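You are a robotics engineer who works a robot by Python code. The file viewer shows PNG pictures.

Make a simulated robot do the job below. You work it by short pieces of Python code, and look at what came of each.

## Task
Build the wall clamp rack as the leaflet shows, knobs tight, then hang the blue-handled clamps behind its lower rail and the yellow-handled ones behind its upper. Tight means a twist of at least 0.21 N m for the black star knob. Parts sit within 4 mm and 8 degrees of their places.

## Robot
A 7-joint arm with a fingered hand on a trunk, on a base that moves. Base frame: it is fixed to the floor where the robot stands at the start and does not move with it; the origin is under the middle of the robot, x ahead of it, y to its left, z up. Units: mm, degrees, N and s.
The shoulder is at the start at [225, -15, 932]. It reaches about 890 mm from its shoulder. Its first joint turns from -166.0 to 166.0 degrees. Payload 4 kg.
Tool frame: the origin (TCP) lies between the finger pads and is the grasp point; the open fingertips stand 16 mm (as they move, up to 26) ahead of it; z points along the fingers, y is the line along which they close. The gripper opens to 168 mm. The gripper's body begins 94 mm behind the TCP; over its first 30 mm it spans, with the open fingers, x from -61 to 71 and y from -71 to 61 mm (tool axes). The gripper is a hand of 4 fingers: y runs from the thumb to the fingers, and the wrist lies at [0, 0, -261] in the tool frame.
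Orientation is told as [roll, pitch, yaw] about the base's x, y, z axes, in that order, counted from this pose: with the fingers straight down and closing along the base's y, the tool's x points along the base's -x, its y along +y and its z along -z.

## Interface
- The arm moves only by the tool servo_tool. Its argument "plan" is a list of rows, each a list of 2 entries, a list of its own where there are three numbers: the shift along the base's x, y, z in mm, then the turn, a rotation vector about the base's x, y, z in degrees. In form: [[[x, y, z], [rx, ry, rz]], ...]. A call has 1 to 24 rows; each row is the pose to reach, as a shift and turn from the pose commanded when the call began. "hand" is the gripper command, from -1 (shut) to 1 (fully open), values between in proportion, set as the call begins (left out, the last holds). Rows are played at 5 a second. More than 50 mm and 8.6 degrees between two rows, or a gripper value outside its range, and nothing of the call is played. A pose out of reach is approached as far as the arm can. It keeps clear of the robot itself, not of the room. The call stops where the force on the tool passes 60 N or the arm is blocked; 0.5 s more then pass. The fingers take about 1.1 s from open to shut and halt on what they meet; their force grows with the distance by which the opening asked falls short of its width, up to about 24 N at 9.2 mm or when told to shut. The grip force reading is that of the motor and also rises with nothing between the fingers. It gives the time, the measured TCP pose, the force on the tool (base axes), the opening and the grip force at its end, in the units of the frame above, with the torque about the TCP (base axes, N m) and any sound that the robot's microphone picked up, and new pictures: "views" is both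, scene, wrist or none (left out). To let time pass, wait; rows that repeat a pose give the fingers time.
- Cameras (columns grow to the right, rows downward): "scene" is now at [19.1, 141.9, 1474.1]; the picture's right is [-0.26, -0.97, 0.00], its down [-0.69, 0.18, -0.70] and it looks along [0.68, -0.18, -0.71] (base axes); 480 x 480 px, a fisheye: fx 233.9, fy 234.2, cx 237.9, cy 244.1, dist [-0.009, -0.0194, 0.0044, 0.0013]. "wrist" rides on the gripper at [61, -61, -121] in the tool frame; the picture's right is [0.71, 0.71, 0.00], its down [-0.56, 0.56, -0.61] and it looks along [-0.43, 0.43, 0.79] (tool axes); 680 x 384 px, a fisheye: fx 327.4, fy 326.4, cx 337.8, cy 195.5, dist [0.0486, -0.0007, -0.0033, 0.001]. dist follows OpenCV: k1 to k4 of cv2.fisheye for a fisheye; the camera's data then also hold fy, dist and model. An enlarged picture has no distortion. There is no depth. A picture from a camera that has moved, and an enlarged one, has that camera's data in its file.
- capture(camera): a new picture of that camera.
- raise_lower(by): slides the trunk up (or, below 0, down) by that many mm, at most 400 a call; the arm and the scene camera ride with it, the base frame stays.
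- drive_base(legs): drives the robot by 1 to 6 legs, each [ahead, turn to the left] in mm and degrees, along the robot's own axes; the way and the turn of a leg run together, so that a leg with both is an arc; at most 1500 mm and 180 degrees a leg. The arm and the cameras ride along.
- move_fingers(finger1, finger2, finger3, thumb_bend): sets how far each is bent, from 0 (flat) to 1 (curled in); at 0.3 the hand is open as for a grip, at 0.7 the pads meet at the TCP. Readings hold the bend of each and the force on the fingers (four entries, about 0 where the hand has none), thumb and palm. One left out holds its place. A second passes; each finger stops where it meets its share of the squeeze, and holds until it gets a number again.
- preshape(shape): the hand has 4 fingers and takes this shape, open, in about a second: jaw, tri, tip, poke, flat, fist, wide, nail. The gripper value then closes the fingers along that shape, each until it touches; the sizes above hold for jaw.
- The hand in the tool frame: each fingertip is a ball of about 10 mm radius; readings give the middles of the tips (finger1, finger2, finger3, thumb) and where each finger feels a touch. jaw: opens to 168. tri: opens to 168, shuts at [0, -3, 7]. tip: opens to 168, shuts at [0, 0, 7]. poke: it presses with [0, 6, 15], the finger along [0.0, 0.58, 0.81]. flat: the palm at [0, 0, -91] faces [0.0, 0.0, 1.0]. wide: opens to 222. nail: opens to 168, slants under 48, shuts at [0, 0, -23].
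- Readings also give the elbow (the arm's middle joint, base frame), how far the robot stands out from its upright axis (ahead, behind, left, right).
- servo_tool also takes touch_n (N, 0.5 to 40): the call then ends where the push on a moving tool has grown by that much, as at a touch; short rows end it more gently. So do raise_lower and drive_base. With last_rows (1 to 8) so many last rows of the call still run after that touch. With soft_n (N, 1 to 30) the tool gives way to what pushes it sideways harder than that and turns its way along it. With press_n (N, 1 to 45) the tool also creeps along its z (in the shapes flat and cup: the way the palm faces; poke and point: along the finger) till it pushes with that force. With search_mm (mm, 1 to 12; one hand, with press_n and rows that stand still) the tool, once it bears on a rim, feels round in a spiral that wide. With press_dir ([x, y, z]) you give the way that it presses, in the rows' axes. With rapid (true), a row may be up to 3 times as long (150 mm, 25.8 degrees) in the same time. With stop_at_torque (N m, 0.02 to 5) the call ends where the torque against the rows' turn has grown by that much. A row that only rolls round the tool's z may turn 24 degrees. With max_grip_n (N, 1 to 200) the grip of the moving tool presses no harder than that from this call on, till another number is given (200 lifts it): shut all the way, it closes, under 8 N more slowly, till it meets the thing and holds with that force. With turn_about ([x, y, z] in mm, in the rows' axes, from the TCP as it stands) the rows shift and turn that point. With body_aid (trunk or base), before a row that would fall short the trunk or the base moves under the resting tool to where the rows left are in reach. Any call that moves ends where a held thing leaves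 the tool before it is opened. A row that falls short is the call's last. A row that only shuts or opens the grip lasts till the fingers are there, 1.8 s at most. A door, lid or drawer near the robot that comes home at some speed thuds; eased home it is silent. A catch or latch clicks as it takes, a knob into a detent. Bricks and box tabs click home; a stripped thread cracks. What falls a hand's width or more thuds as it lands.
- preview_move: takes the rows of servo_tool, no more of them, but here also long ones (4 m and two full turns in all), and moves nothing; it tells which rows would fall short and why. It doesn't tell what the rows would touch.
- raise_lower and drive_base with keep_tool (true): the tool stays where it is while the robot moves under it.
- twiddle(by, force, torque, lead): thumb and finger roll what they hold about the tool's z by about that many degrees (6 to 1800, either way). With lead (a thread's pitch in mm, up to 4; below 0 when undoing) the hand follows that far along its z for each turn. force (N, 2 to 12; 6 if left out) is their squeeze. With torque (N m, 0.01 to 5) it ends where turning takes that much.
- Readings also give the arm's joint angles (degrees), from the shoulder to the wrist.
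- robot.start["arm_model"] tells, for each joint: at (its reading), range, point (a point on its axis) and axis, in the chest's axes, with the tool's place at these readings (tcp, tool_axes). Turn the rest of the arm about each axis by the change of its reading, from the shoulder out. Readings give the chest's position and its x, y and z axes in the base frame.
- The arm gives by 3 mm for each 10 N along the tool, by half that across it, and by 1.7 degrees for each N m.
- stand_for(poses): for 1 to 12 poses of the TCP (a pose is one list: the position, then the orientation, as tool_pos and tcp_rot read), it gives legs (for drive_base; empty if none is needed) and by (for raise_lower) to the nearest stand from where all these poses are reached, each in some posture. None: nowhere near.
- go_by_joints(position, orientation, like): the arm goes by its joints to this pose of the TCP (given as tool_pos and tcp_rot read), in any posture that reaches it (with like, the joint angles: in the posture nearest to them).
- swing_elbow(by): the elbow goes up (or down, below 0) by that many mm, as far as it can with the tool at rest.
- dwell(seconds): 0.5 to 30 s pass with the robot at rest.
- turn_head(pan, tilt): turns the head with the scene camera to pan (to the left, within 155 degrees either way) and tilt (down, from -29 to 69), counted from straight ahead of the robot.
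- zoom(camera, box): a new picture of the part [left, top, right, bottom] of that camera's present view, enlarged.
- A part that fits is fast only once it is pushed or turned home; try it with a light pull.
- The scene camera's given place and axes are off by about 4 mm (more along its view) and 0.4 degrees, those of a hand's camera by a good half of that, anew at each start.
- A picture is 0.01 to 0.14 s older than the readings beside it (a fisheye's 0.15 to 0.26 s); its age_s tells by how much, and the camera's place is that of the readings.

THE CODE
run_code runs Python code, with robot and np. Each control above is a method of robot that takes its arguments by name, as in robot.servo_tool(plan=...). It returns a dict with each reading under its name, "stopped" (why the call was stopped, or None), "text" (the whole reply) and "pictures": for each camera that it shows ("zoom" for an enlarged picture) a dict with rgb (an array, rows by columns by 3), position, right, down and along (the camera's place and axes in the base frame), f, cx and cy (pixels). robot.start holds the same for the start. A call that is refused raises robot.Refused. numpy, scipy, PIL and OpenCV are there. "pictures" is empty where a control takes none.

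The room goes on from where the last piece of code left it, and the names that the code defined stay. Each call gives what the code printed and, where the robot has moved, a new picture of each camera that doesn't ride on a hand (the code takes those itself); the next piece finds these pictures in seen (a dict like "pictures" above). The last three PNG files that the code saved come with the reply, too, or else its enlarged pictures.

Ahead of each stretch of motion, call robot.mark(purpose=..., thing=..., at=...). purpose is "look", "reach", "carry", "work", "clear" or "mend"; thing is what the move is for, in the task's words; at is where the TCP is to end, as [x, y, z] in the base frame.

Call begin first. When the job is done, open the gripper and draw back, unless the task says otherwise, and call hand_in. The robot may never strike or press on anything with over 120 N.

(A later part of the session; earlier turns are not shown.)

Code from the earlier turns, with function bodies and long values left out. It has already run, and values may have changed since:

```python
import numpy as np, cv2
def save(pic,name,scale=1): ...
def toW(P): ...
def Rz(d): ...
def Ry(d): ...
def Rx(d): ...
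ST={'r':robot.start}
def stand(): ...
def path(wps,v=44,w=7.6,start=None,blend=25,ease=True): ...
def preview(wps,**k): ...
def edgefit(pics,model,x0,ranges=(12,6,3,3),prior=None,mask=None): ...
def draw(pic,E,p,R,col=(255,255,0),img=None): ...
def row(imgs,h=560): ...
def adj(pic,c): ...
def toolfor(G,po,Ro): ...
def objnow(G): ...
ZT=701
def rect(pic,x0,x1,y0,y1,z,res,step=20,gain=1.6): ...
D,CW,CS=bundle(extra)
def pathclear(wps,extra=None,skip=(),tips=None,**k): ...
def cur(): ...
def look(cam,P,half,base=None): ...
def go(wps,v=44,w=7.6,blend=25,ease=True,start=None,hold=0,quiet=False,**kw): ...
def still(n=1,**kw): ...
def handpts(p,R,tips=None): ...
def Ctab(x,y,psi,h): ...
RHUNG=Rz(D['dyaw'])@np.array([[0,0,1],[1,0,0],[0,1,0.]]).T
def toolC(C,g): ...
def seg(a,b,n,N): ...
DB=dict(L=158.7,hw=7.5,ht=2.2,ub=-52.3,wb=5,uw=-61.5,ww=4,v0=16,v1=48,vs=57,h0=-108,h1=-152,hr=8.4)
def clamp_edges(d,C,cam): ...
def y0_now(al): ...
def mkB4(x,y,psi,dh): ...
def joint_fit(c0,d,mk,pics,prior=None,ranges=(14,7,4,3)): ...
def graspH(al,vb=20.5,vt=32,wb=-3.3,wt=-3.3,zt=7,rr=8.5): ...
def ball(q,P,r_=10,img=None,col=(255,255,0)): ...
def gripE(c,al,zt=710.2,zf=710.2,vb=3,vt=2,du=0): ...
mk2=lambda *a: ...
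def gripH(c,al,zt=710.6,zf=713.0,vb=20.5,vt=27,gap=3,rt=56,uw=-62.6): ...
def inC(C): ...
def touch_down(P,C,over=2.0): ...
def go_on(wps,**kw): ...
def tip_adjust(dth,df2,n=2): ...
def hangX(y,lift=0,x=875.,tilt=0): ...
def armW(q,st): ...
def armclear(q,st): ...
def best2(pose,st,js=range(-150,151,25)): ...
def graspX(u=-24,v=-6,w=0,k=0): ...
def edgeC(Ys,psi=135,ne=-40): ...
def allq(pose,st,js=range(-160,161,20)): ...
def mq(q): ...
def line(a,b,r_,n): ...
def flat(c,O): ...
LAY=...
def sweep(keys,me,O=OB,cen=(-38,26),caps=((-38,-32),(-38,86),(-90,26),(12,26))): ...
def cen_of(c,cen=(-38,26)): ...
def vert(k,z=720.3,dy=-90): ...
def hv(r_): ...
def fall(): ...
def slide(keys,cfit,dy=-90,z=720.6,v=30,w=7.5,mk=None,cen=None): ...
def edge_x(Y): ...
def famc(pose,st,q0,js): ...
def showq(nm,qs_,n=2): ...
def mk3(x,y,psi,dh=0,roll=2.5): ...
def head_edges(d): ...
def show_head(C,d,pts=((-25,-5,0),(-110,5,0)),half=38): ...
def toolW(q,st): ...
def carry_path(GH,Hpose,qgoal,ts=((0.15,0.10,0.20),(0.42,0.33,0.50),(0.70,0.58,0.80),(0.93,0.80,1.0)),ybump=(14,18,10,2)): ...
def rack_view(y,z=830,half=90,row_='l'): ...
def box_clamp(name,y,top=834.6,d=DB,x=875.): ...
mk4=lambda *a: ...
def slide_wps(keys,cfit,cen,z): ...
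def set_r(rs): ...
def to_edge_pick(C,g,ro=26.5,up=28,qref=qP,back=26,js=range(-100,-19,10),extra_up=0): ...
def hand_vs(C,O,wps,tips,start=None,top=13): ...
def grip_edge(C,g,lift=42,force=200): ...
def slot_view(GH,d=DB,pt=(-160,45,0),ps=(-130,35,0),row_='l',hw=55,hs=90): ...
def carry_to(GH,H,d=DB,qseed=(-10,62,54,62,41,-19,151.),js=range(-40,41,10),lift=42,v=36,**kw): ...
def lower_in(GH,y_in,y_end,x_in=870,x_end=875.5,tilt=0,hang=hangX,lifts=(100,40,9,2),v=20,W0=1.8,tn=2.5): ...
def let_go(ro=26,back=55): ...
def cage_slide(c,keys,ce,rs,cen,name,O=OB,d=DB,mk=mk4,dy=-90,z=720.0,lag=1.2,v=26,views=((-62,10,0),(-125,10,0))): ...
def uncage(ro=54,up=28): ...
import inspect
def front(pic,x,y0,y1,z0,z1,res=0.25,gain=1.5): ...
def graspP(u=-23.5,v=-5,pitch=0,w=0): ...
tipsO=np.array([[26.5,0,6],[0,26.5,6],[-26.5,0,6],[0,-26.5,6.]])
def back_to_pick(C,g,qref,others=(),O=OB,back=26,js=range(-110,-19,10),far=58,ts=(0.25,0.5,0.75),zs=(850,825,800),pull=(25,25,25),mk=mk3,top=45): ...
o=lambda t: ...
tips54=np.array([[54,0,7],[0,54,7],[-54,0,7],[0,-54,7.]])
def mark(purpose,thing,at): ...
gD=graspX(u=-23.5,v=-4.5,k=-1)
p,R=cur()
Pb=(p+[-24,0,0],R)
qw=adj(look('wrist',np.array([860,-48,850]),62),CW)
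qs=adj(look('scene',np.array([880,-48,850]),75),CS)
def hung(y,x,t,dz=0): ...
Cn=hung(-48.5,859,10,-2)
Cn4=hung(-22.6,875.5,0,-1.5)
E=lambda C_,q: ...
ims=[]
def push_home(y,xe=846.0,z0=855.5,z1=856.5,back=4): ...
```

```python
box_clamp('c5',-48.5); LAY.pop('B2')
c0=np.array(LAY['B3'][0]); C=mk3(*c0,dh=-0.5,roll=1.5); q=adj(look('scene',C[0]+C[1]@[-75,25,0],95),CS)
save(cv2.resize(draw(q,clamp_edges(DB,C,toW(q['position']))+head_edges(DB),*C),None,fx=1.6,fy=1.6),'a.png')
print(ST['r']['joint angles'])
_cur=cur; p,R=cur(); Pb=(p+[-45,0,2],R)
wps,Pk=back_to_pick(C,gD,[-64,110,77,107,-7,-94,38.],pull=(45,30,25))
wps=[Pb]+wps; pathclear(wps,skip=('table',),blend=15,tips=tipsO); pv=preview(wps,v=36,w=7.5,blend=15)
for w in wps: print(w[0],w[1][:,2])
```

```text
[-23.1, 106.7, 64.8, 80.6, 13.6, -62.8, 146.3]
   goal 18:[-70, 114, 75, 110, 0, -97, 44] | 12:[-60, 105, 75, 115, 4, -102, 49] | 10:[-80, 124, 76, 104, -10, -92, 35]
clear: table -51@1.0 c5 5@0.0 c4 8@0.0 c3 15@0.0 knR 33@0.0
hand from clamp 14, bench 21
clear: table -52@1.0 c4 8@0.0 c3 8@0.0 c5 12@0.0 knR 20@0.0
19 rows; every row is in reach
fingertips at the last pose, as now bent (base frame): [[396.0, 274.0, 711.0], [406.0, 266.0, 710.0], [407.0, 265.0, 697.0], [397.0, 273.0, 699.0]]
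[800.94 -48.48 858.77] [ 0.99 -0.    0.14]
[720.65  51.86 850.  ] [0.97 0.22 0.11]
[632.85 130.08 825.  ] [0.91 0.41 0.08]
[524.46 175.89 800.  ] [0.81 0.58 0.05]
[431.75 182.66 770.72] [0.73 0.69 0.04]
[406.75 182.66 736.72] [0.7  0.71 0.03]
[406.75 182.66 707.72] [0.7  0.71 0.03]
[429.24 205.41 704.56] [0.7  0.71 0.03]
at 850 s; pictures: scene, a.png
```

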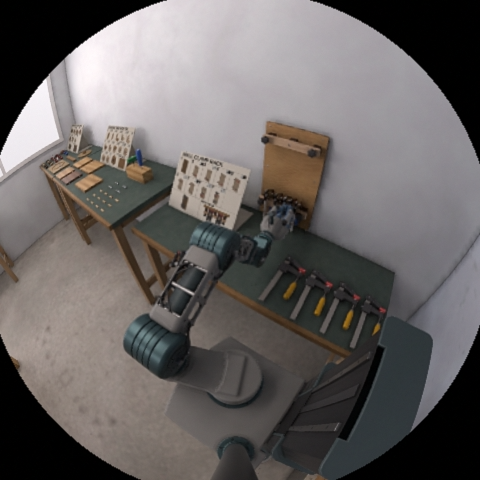

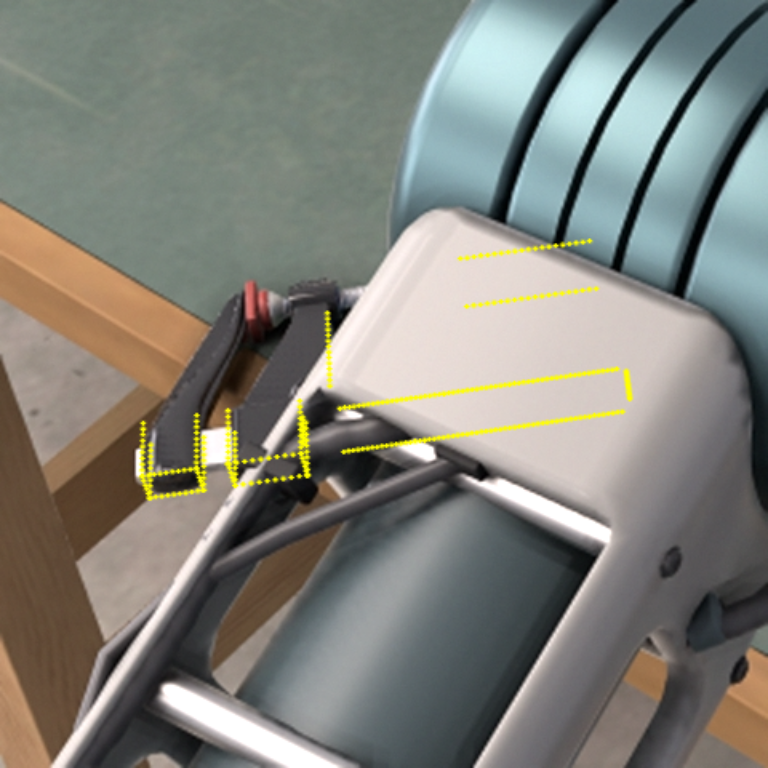

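```python
mark('clear','blue-handled clamp',Pb[0]); r=go_on([Pb],v=18,quiet=True)
mark('reach','blue-handled clamp',Pk[0]); r=go_on(wps[1:],v=36,w=7.5,blend=15,hand=hv(26.5),hold=2,quiet=True); fall(); print(r['joint angles'],(cur()[0]-wps[-1][0]).round(1))
save(show_head(C,DB),'a.png')
q=adj(look('scene',C[0]+C[1]@[-75,25,0],95),CS); save(cv2.resize(draw(q,clamp_edges(DB,C,toW(q['position']))+head_edges(DB),*C),None,fx=1.6,fy=1.6),'b.png')
qs=adj(look('scene',np.array([870,0,850]),120),CS); save(front(qs,866,-110,100,730,915,res=0.2,gain=1.2),'c.png')
```

```text
t 855.1 tips [[26.0, -0.0, 7.0], [-0.0, 26.0, 7.0], [-26.0, 0.0, 8.0], [0.0, -27.0, 5.0]] ff [0.1, 0.1, 0.1, 0.1, 0.0, 0.0] F [-0.   0.7 -0.8] T [-0.0, -0.01, 0.01] 
[-99.1, 123.2, 88.6, 82.4, 70.6, -68.4, 113.4] [1.1 0.3 0.4]
at 855 s; pictures: scene, a.png, b.png, c.png
```

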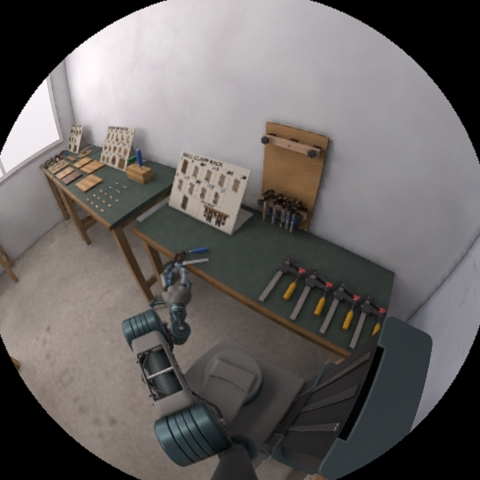

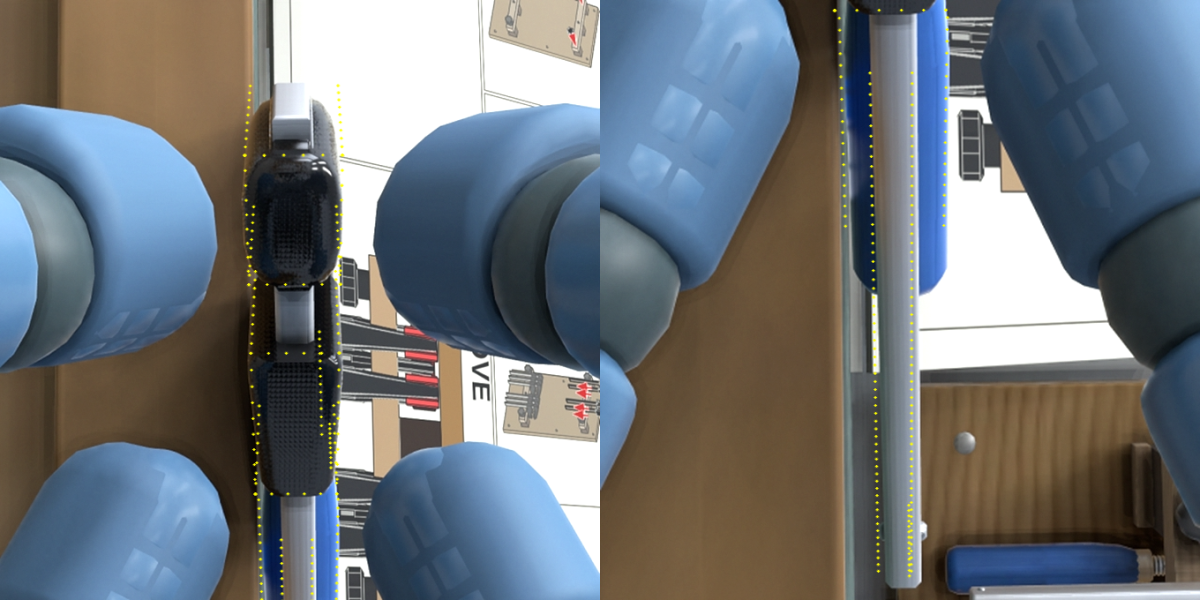

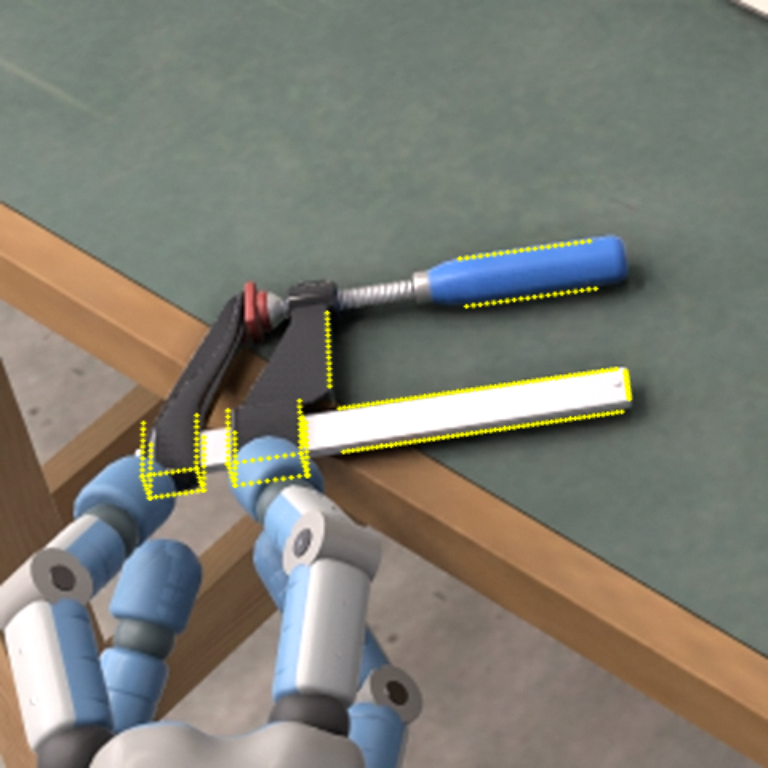

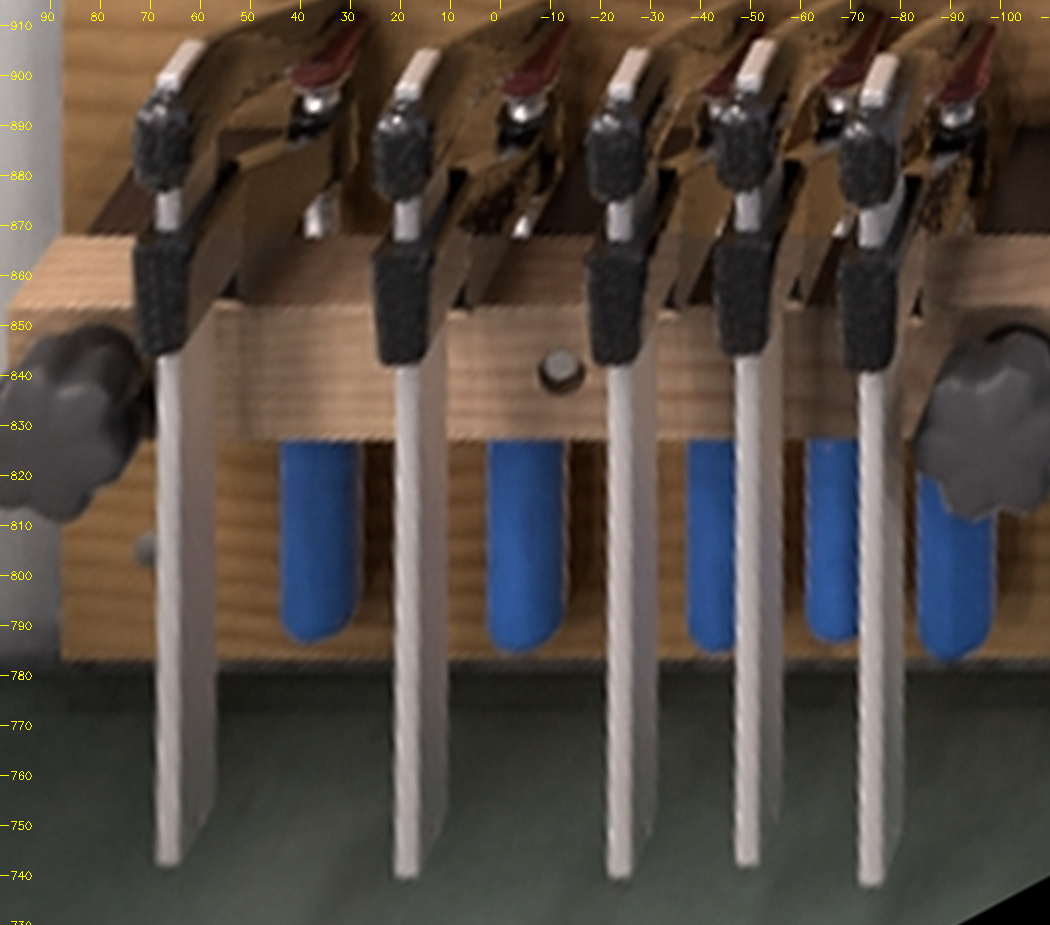

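```python
GH=grip_edge(C,gD); print(GH is not None, ST['r']['joint angles'], stand())
save(show_head(objnow(GH) if GH is not None else C,DB),'a.png')
# the yellow clamps, while they are in plain view
ims=[]
q=adj(look('scene',np.array([660,-300,705.]),300),CS); save(rect(q,470,830,-600,-60,708,0.4),'b.png')
```

```text
err [-0.9 -0.6  0. ] 
t 858.4 tips [[16.0, -1.0, 6.0], [0.0, 17.0, 6.0], [-18.0, 1.0, 6.0], [0.0, -18.0, 5.0]] ff [21.6, 22.5, 21.5, 0.0, 22.2, 0.1] F [ 0.3 -0.1  0.5] T [0.01, -0.01, -0.03] 
   touch-middle [[-3.9, -3.4, -0.3], [-3.5, -5.3, -0.1], [5.1, 3.6, 0.3], [4.0, 4.7, -0.7]]
True [-89.4, 117.8, 86.8, 83.6, 63.7, -72.1, 106.3] (np.float64(208.03686185969775), np.float64(-289.84431011763724), 89.8, np.float64(955.4))
at 858 s; pictures: scene, a.png, b.png
```

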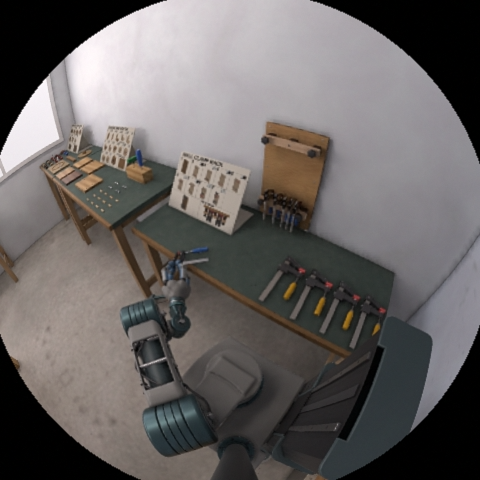

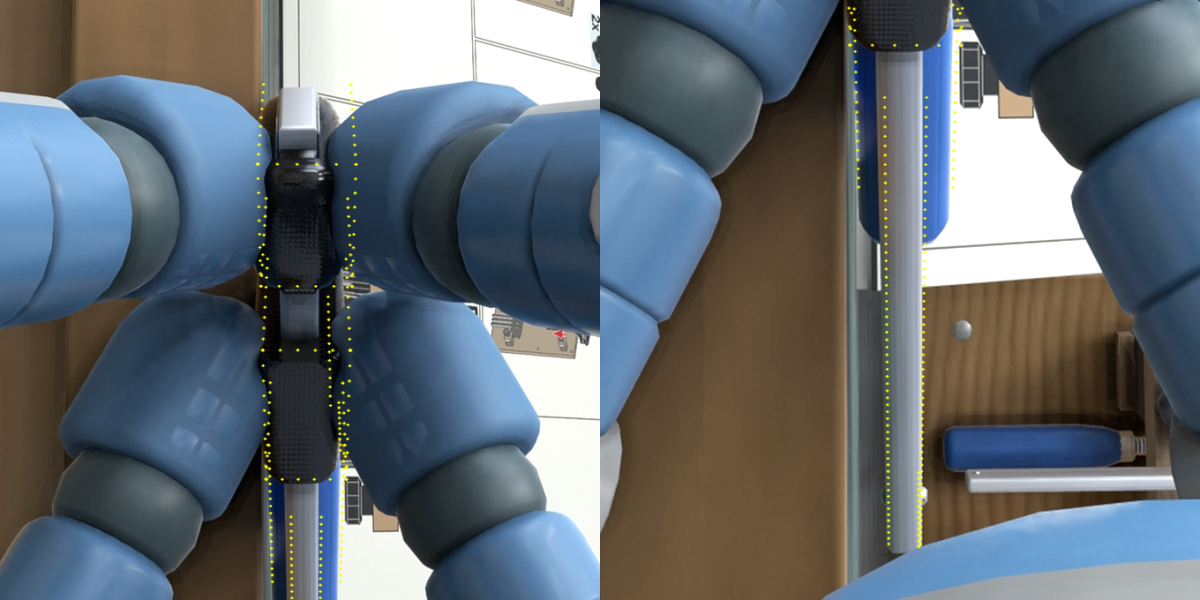

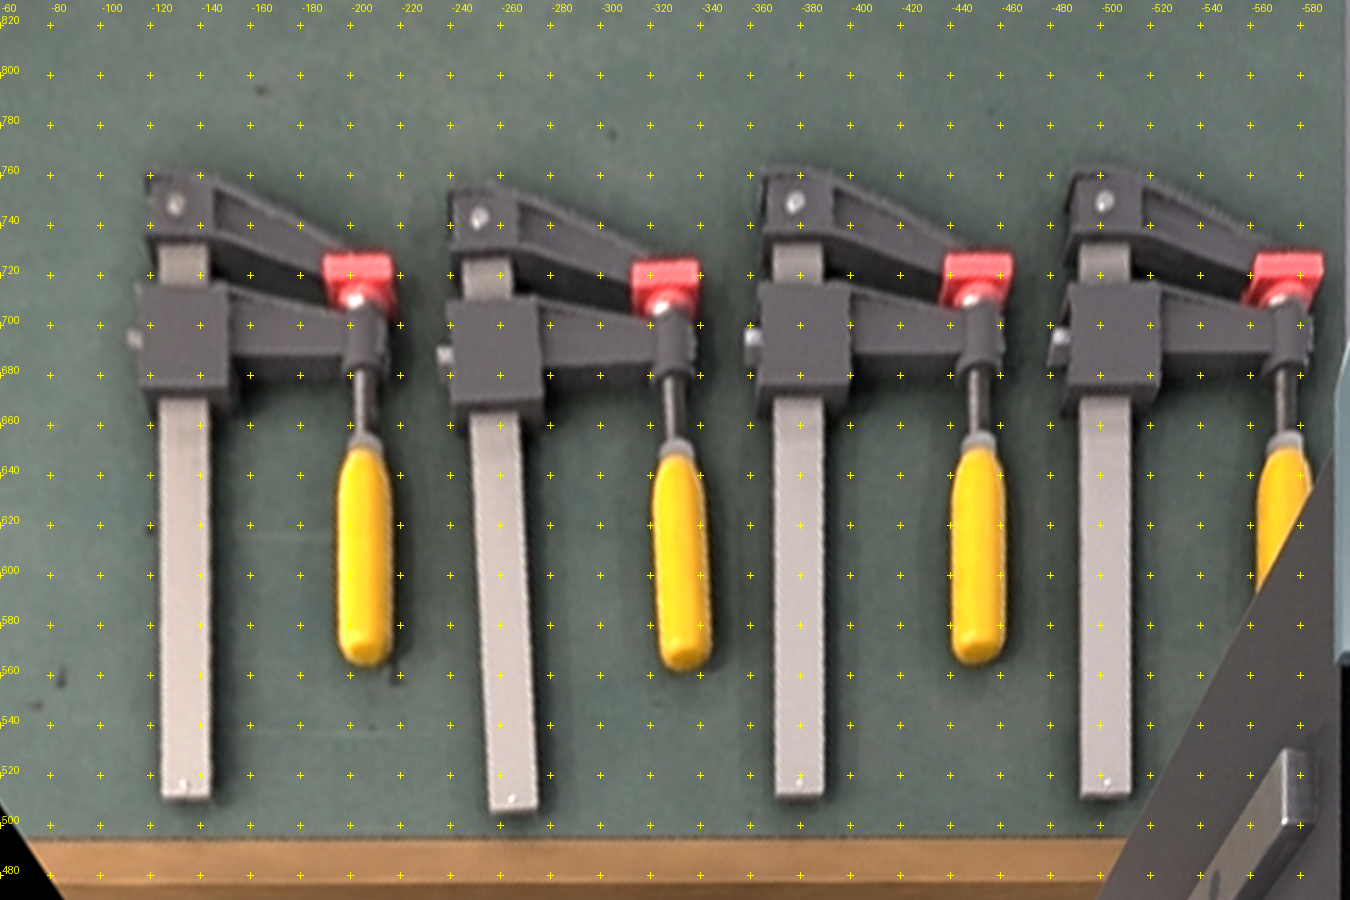

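```python
LAY.pop('B3')
H=toolfor(GH,*hangX(44,170,858,8.5))
wps,ok=carry_to(GH,H,qseed=(-26,111,38,86,6,-42,138.),js=range(-50,21,10),lift=45,ts=((0.15,0.10,0.22),(0.42,0.33,0.55),(0.70,0.57,0.87),(0.93,0.78,1.02)),ybump=(4,0,-8,-8)); print(ok)
for w in wps: print(w[0],w[1][:,2])
```

```text
goal 47 [-20.  88.  34.  96.  31. -45. 155.]
clear: table 0@0.0 board 9@1.0 c2 14@1.0 c1 15@1.0 railU 44@1.0
18 rows; every row is in reach
fingertips at the last pose, as now bent (base frame): [[832.0, 150.0, 1048.0], [835.0, 149.0, 1025.0], [832.0, 174.0, 1024.0], [827.0, 173.0, 1049.0]]
True
[446.47 222.69 750.45] [0.7  0.71 0.03]
[485.79 206.14 813.33] [0.8  0.6  0.06]
[576.23 154.86 907.64] [0.92 0.38 0.11]
[670.6   97.53 999.1 ] [0.98 0.18 0.13]
[ 753.17   54.36 1041.97] [0.99 0.04 0.14]
[ 839.68   43.95 1036.25] [0.99 0.   0.15]
at 858 s; pictures: scene
```

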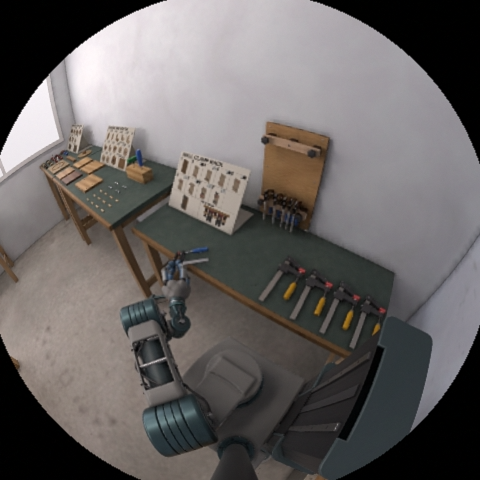

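```python
def bench_gap(wps,extra=None,start=None,tips=None,blend=14):
    best=(999,0)
    ps_=path(wps,v=6,w=1.5,ease=False,start=start,blend=blend)
    for i,(p,R) in enumerate(ps_):
        P,rad=handpts(p,R,tips); d=(np.hypot(np.maximum(482-P[:,0],0),np.maximum(P[:,2]-700.5,0))-rad-1).min()
        if d<best[0]: best=(round(d,1),i)
    return best
print(bench_gap(wps), bench_gap(wps[1:],start=wps[0]))
wps[0]=(wps[0][0]+[-3,0,20],wps[0][1]); wps[1]=(wps[1][0]+[-4,0,12],wps[1][1]); bg=bench_gap(wps[1:],start=wps[0]); print(bench_gap(wps),bg)
pv=preview(wps,v=32,w=7.5,blend=14)
if bg[0]>10 and 'every row' in pv['text']:
    mark('carry','blue-handled clamp',H[0]); r=go(wps,v=32,w=7.5,blend=14,hold=2,quiet=True); fall(); print(r['joint angles'],(cur()[0]-H[0]).round(1)); slot_view(GH,pt=(-165,40,0),hw=62)
```

```text
(np.float64(10.4), 0) (np.float64(21.1), 0)
(np.float64(10.6), 0) (np.float64(35.7), 0)
21 rows; every row is in reach
fingertips at the last pose, as now bent (base frame): [[832.0, 150.0, 1048.0], [835.0, 149.0, 1025.0], [832.0, 174.0, 1024.0], [827.0, 173.0, 1049.0]]
t 863.4 tips [[16.0, -1.0, 6.0], [0.0, 17.0, 6.0], [-17.0, -0.0, 5.0], [0.0, -18.0, 5.0]] ff [25.7, 26.2, 27.1, 0.0, 25.0, 0.1] F [-0.   0.1 -1.9] T [-0.01, 0.09, 0.0] 
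   touch-middle [[-3.6, -3.5, -0.5], [-4.5, -4.6, 0.6], [2.5, 4.7, 0.6], [3.1, 4.3, 0.9]]
[-37.3, 107.1, 50.9, 65.5, 23.5, -33.1, 145.0] [ 0.3 -0.1 -0.4]
at 863 s; pictures: scene, a.png
```

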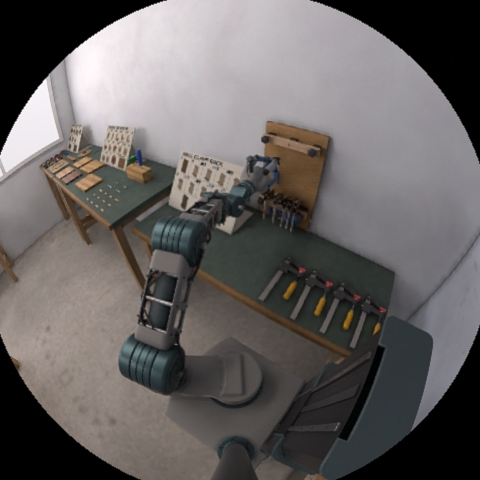

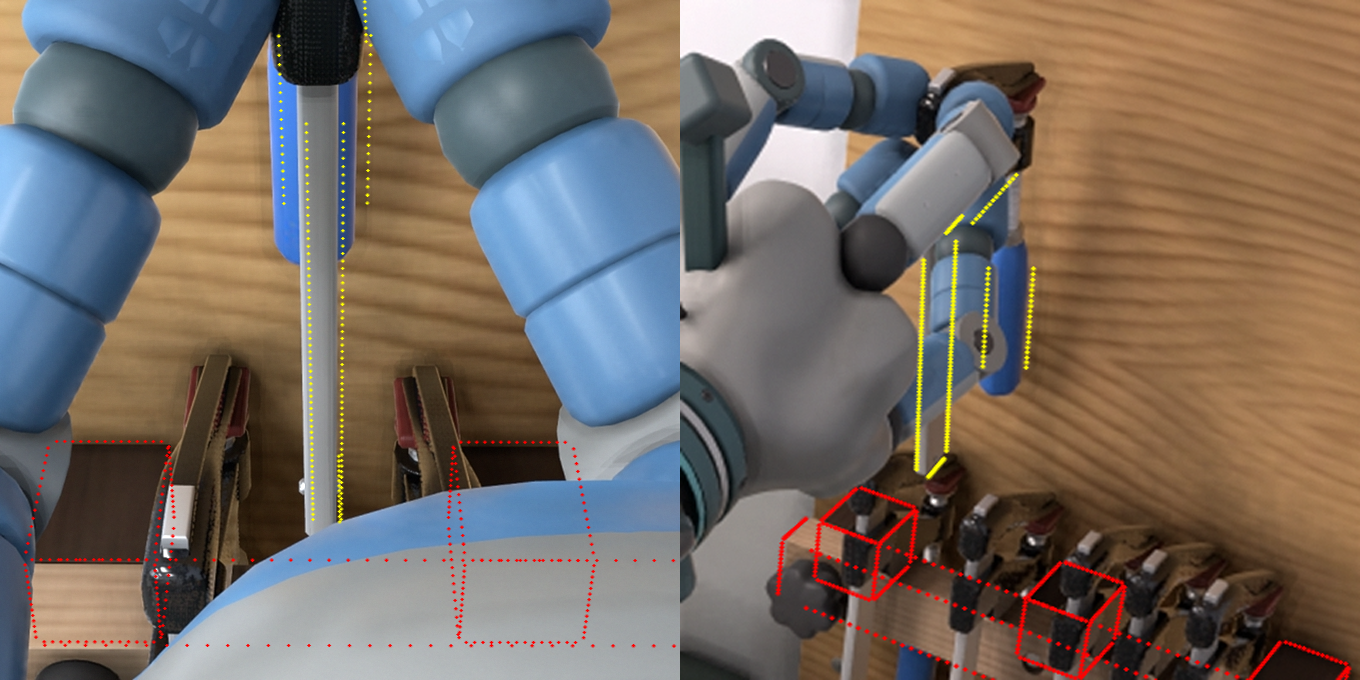

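```python
ok=lower_in(GH,43.2,43.6,x_in=860.8,x_end=860.8,tilt=8.5,lifts=(120,45,7,-0.5)); fall(); print(ok, ST['r']['joint angles']); slot_view(GH,pt=(-45,10,0),ps=(-70,30,0))
```

```text
down [ 0.8  0.  -0.7] [-0.2  0.6 -1.6] 
stopped in row 5: the force on
seat [ 0.6  0.2 -0.2] [-0.6 -0.   0. ]
t 867.5 tips [[16.0, -1.0, 6.0], [0.0, 17.0, 6.0], [-17.0, -0.0, 5.0], [0.0, -17.0, 6.0]] ff [26.0, 26.5, 26.8, 0.0, 25.8, 0.1] F [-0.6 -0.   0. ] T [0.02, -0.01, 0.02] stopped in row 5: the force on the tool changed by as much as was asked; the commanded pose now lies on the row's line, as far along as the tool got
   touch-middle [[-2.5, -3.8, 1.2], [-4.1, -4.5, 0.0], [3.6, 4.5, 0.2], [4.1, 4.0, 0.7]]
True [-34.2, 103.2, 75.3, 58.3, 31.6, -48.5, 156.9]
at 867 s; pictures: scene, a.png
```

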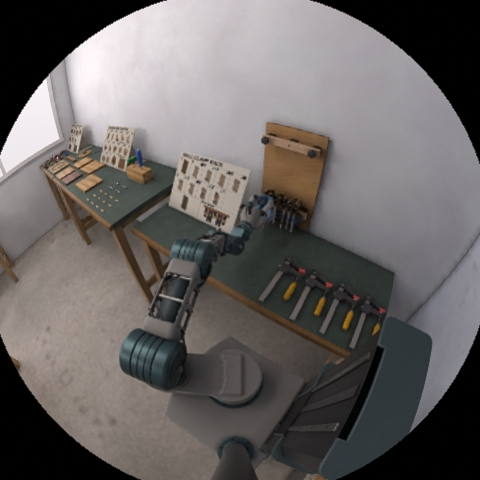

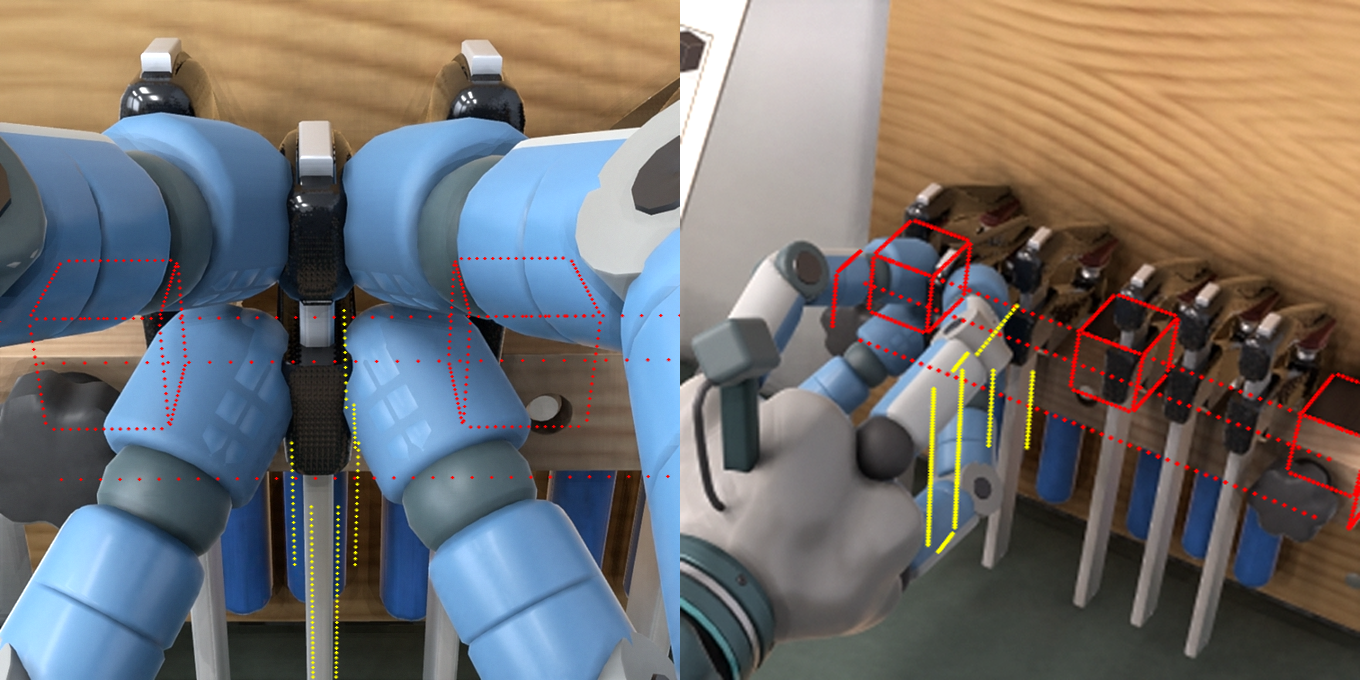

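```python
p,R=cur(); Pb=(p+[-25,0,-2],R); mark('clear','blue-handled clamp',Pb[0])
r=still(1,hand=hv(23.5)); fall()
r=go_on([Pb],v=10,hold=1,quiet=True); fall(); rack_view(44,z=840,half=75)
```

```text
t 868.2 tips [[20.0, -0.0, 6.0], [-0.0, 21.0, 7.0], [-21.0, 1.0, 6.0], [-1.0, -21.0, 6.0]] ff [0.5, 0.5, 0.5, 0.0, 0.5, 0.1] F [-0.4  0.2  0.5] T [-0.0, -0.01, -0.02] 
   touch-middle [[-6.3, -5.7, 0.2], [-5.7, -7.6, -1.1], [7.0, 5.2, -0.8], [7.0, 5.7, -0.5]]
t 869.4 tips [[22.0, -0.0, 6.0], [1.0, 22.0, 6.0], [-23.0, 0.0, 6.0], [-0.0, -22.0, 6.0]] ff [0.1, 0.0, 0.0, 0.0, 0.1, 0.0] F [ 0.  -0.7  0.4] T [0.0, 0.01, -0.01]
at 869 s; pictures: scene, a.png
```

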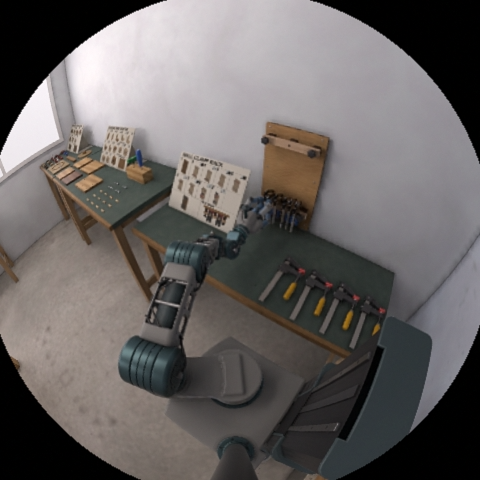

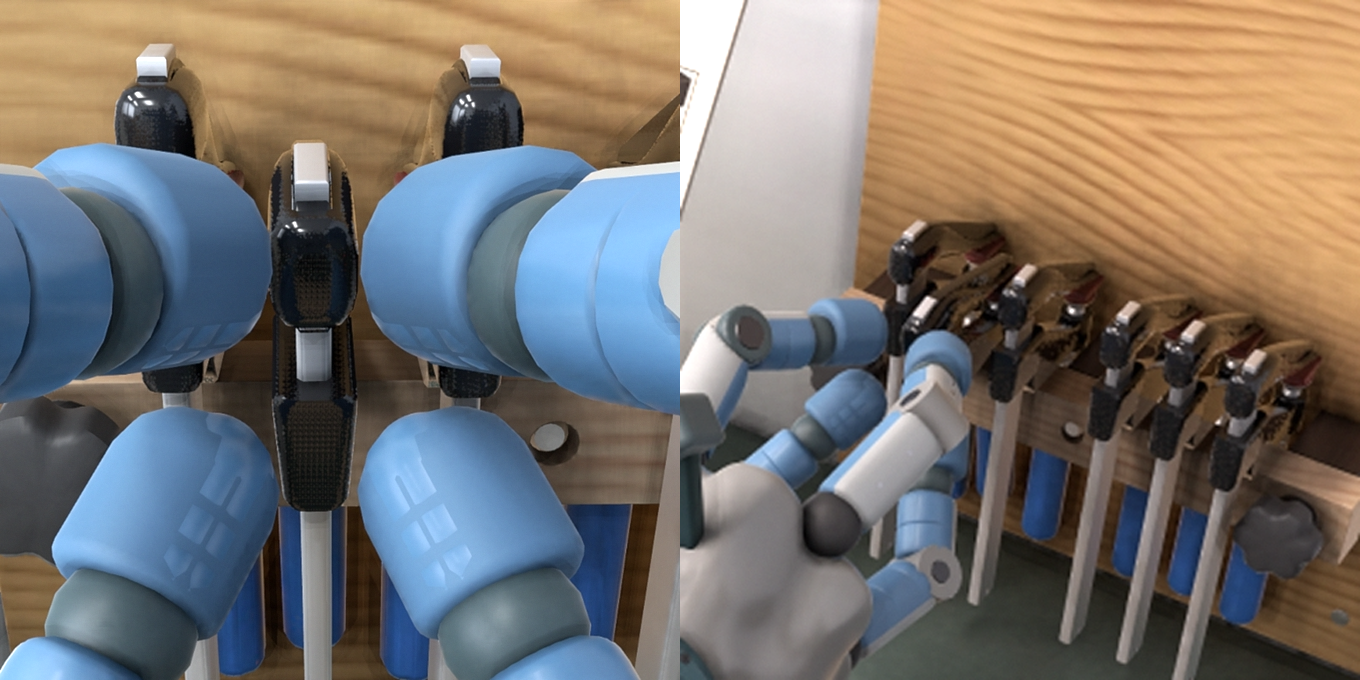

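```python
r=push_home(44.2,xe=845.2,back=2); box_clamp('c6',44.2); rack_view(44,z=840,half=75)
```

```text
t 870.9 tips [[13.0, -0.0, 9.0], [0.0, 12.0, 9.0], [-12.0, 0.0, 9.0], [0.0, -9.0, 9.0]] ff [0.0, 0.0, 0.0, 0.0, 0.1, 0.0] F [-0.1 -0.5 -0.4] T [-0.01, -0.02, 0.0] 
t 872.9 tips [[10.0, 0.0, 9.0], [-1.0, 8.0, 8.0], [-10.0, -1.0, 7.0], [0.0, -8.0, 8.0]] ff [0.0, 0.0, 0.1, 0.1, 0.0, 0.1] F [-0.4  0.4  0.2] T [-0.04, -0.0, -0.01] 
[845.74  45.32 856.17]
at 873 s; pictures: scene, a.png
```

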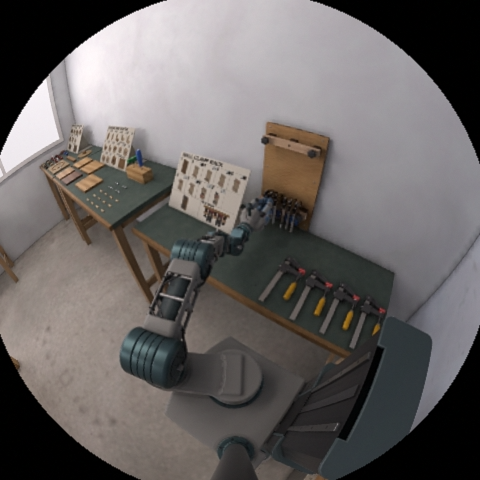

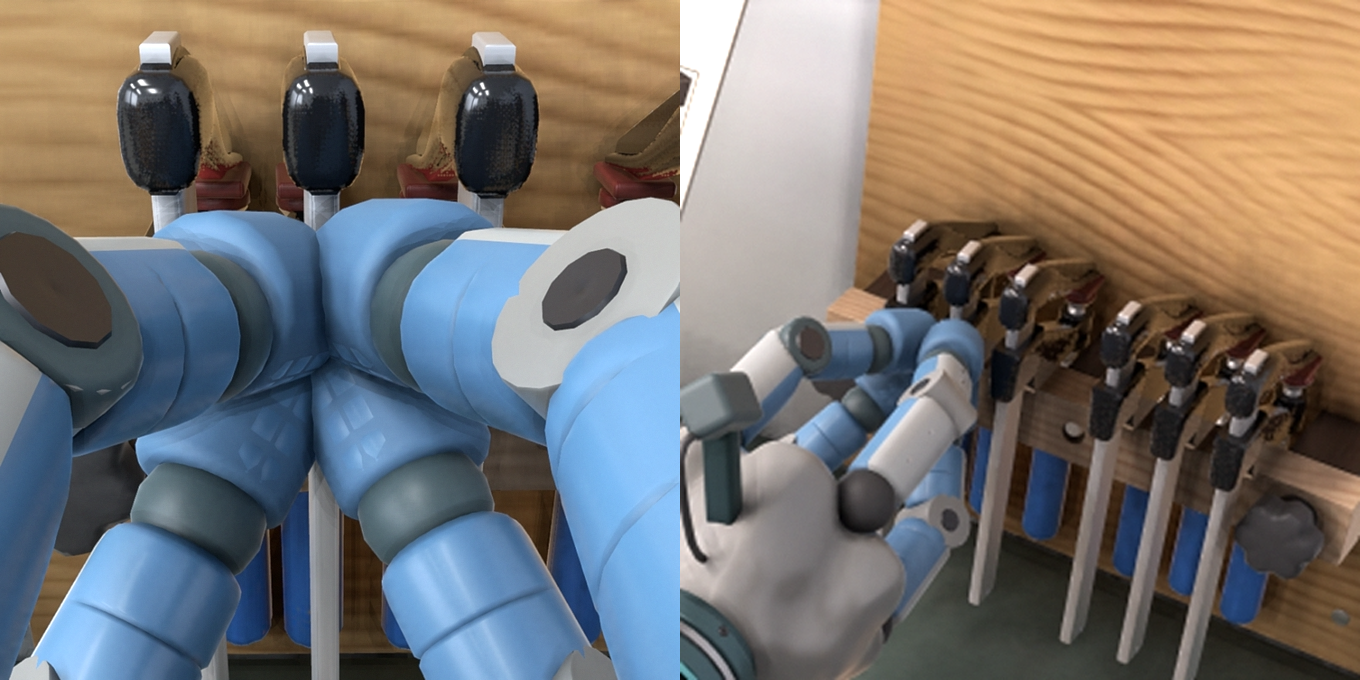

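```python
qs=[adj(look('scene',np.array([700,y,712.]),80),CS) for y in (-165,-410)]
save(row([np.clip(q['rgb']*1.3,0,255).astype('u1') for q in qs],760),'a.png')
save(np.hstack([rect(qs[0],640,780,-230,-100,724,0.2,step=10),rect(qs[1],640,780,-475,-345,724,0.2,step=10)]),'b.png')
print(toW(qs[0]['position']),ZT)
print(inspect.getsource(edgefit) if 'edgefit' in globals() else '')
```

```text
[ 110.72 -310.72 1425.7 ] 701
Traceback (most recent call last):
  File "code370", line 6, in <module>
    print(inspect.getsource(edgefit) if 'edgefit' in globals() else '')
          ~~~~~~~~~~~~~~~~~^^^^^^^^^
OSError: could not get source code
at 873 s; pictures: a.png, b.png
```

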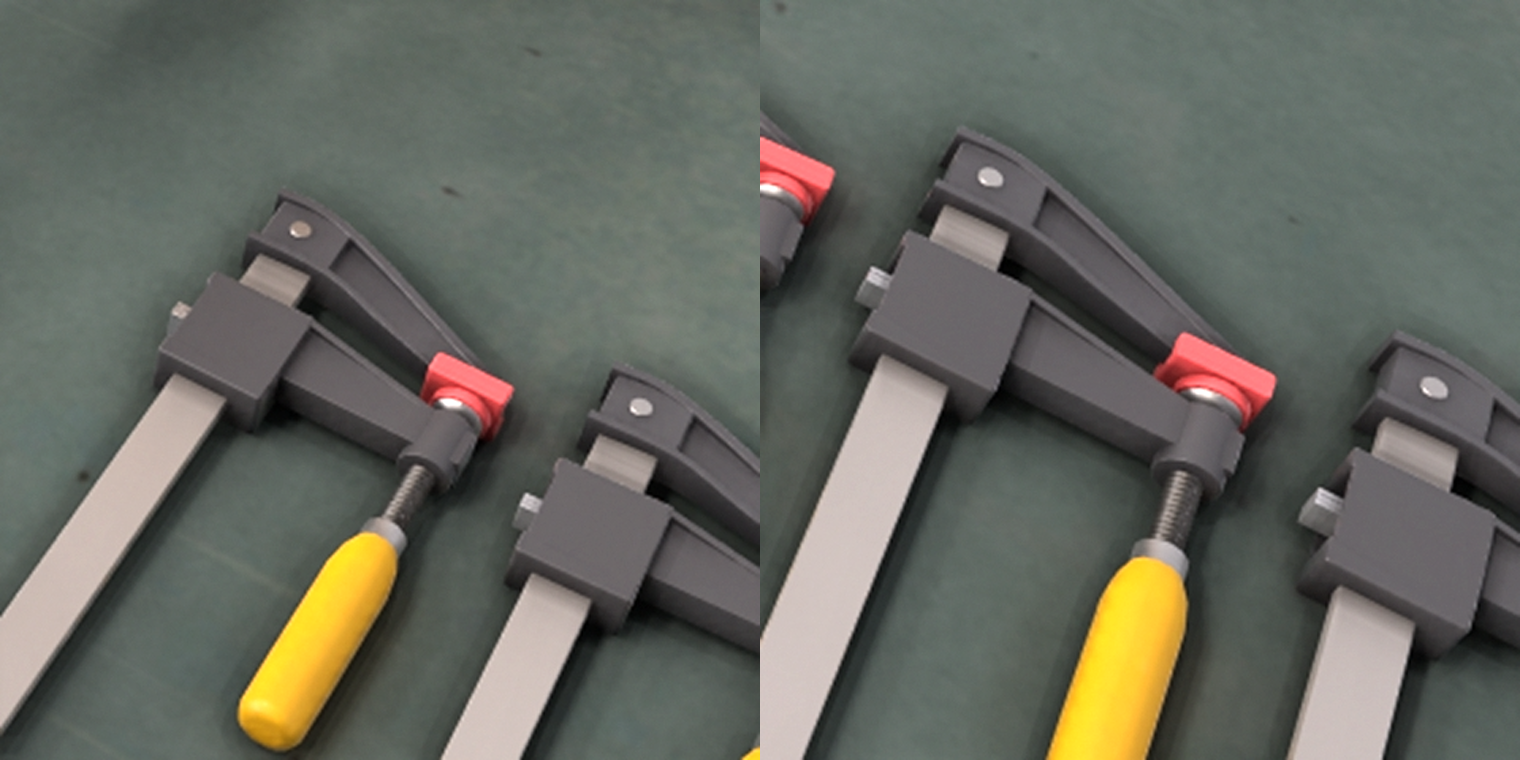

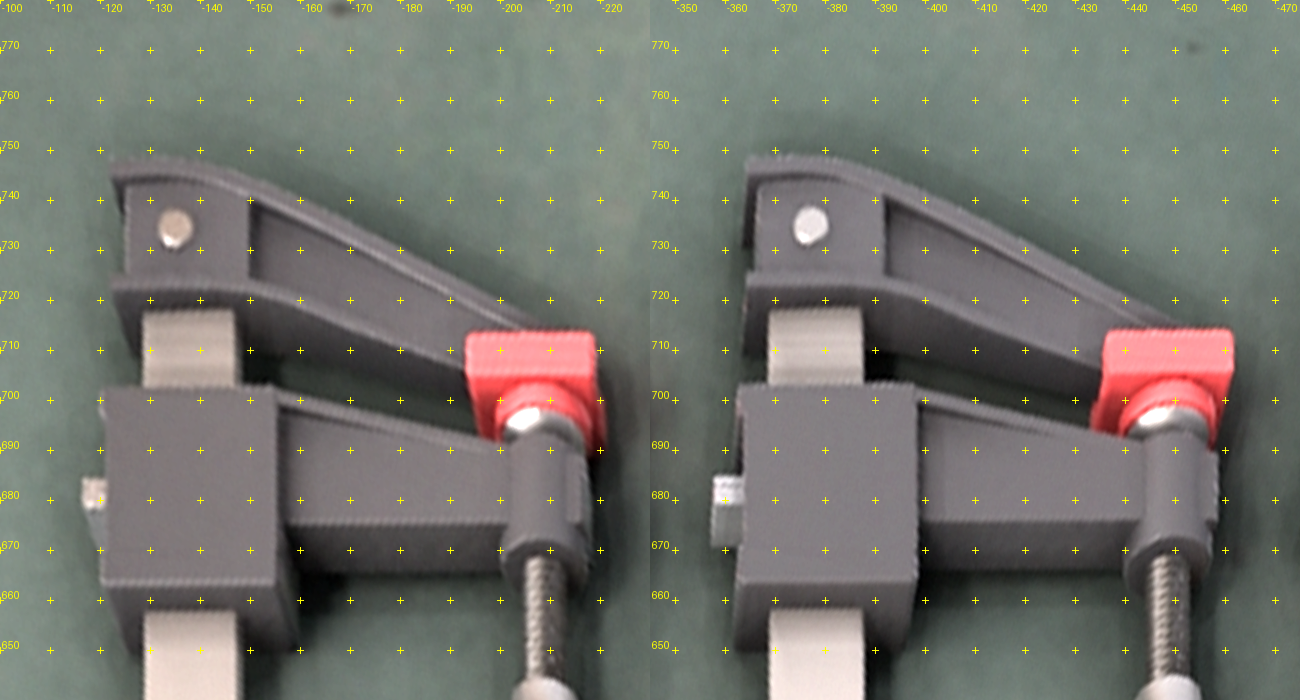

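```python
ZU=1130.; UW=-72.
def hangU(y,lift=0,x=859.,tilt=0,yaw=0):
    R=Ry(-tilt)@RHUNG; t=np.radians(tilt)
    p=np.array([x-y*np.radians(D['dyaw']),y,ZU-(892.6-x)*np.tan(t)+lift])-R@[UW,0,0]
    if yaw:
        c_=p+R@[UW,70,0]; Q=Rz(yaw); p=c_+Q@(p-c_); R=Q@R
    return p,R
gY=graspX(u=-38,v=-3,k=-1); GY=(-gY[1].T@gY[0],gY[1].T)
def mkY(x,y,psi,dh=0,roll=2.0,pitch=0.):
    p,R=Ctab(x,y,psi,10+dh); return p,R@Ry(pitch)@Rx(-roll)
st=stand(); CY=(-52,33)
for zc in (950,1000,1050,1100):
    s=(209.,-460.,90.,zc); print('chest',zc)
    for nm,P_ in (('hi66',toolfor(GY,*hangU(66,130,855))),('hi-68',toolfor(GY,*hangU(-68,130,855))),('seat66',toolfor(GY,*hangU(66)))):
        showq(nm,famc(P_,s,np.array([0,60,30,60,30,-25,150.]),range(-30,61,15)),1)
    for ys,ps in ((40,135),(90,135),(140,135),(90,125)):
        showq('pick %d %d'%(ys,ps),famc(toolC(mkY(418,ys,ps),gY),s,np.array([-66,110,80,100,10,-92,55.]),range(-100,-19,10)),1)
    showq('Y1',famc(vert(cen_of((757,-132,1),CY),720),s,np.array([30,30,60,70,0,60,100.]),range(0,91,15)),1)
    showq('Y4',famc(vert(cen_of((759,-499,1),CY),720),s,np.array([60,30,60,70,0,60,60.]),range(30,121,15)),1)
```

```text
chest 950
   hi66 
   hi-68 49:[15, 41, 18, 57, 34, 13, 127]
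   seat66 34:[15, 26, 37, 55, 49, -1, 136]
   pick 40 135 14:[-70, 117, 74, 114, 12, -100, 57]
   pick 90 135 20:[-70, 115, 74, 107, -7, -93, 38]
   pick 140 135 23:[-60, 104, 76, 104, -25, -92, 20]
   pick 90 125 15:[-70, 116, 82, 101, -61, -100, -16]
   Y1 60:[15, 66, 43, 82, 0, 55, 98]
   Y4 56:[45, 78, 42, 84, 0, 54, 56]
chest 1000
   hi66 
   hi-68 55:[0, 61, 23, 61, 29, 6, 132]
   seat66 39:[0, 45, 45, 51, 45, -5, 140]
   pick 40 135 14:[-70, 117, 85, 104, 12, -101, 57]
   pick 90 135 20:[-70, 115, 85, 97, -6, -94, 39]
   pick 140 135 23:[-60, 104, 86, 93, -25, -92, 20]
   pick 90 125 16:[-70, 117, 94, 87, -66, -99, -21]
   Y1 64:[15, 66, 49, 83, 0, 48, 98]
   Y4 56:[45, 78, 48, 84, 0, 48, 56]
chest 1050
   hi66 34:[15, 25, 38, 46, 50, 3, 131]
   hi-68 55:[0, 61, 21, 74, 29, -4, 137]
   seat66 38:[0, 45, 47, 60, 46, -12, 147]
   pick 40 135 15:[-70, 117, 96, 91, 12, -99, 57]
   pick 90 135 20:[-70, 115, 96, 84, -7, -92, 38]
   pick 140 135 19:[-60, 105, 98, 80, -29, -90, 16]
   pick 90 125 13:[-60, 107, 101, 85, -48, -101, -3]
   Y1 61:[15, 66, 56, 81, 0, 43, 98]
   Y4 56:[45, 78, 56, 82, 0, 42, 56]
chest 1100
   hi66 39:[0, 45, 45, 46, 45, 0, 135]
   hi-68 56:[-15, 79, 32, 68, 27, -8, 139]
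   seat66 36:[0, 45, 50, 64, 47, -17, 153]
   pick 40 135 10:[-70, 116, 107, 76, 14, -96, 59]
   pick 90 135 11:[-50, 95, 107, 81, 2, -100, 47]
   pick 140 135 10:[-40, 83, 107, 79, -16, -99, 29]
   pick 90 125 6:[-40, 85, 110, 83, -34, -108, 12]
   Y1 57:[30, 48, 59, 90, 0, 32, 101]
   Y4 54:[60, 61, 58, 92, 0, 30, 58]
at 873 s; pictures: none, as the robot has not moved
```

```python
c1=np.array([748.,-136,1.0]); CY=(-61,14)
st=stand(); dB=-450-st[1]; Ph=vert(cen_of(c1,CY),792,dy=-133); P0=(Ph[0]-[0,dB,0],Ph[1]); print(dB,Ph[0])
q0=np.array(ST['r']['joint angles']); fam=famc(P0,st,np.array([0,80,43,82,0,55,140.]),range(-30,31,10)); showq('v',fam,4)
q1=[q for q in fam if abs(q[0])<1][0]; o=lambda t:toolW(q0+(q1-q0)*t,st); p,R=cur()
for t in (0.25,0.5,0.75): print(o(t)[0].round(),o(t)[1][:,2])
Pb=(p+[-40,0,2],R)
wps=[(np.array([778,34,848.]),o(0.25)[1]),(np.array([745,25,825.]),o(0.55)[1]),(P0[0]+[15,3,10],o(0.82)[1]),P0]
tips64=tips54*[64/54,64/54,1]
pathclear(wps,tips=tips64,start=Pb); pv=preview([Pb]+wps,v=30,w=7.5,blend=14)
```

```text
-158.71967834360998 [ 687.25 -151.06  792.  ]
   v 55:[20, 59, 30, 90, 0, 60, 143] | 51:[10, 70, 36, 81, 0, 64, 142] | 49:[30, 46, 25, 97, 0, 57, 146] | 46:[0, 81, 42, 70, 0, 68, 141]
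[875.  17. 802.] [ 0.96 -0.1  -0.27]
[849.  14. 762.] [ 0.75 -0.09 -0.66]
[781.  17. 756.] [ 0.41 -0.03 -0.91]
clear: leaf 36@0.0 c1 38@0.0 c2 39@0.0 c4 39@0.0 knL 45@0.0
16 rows; every row is in reach
fingertips at the last pose, as now bent (base frame): [[688.0, 96.0, 783.0], [675.0, 95.0, 784.0], [671.0, 107.0, 785.0], [684.0, 108.0, 785.0]]
at 873 s; pictures: scene
```

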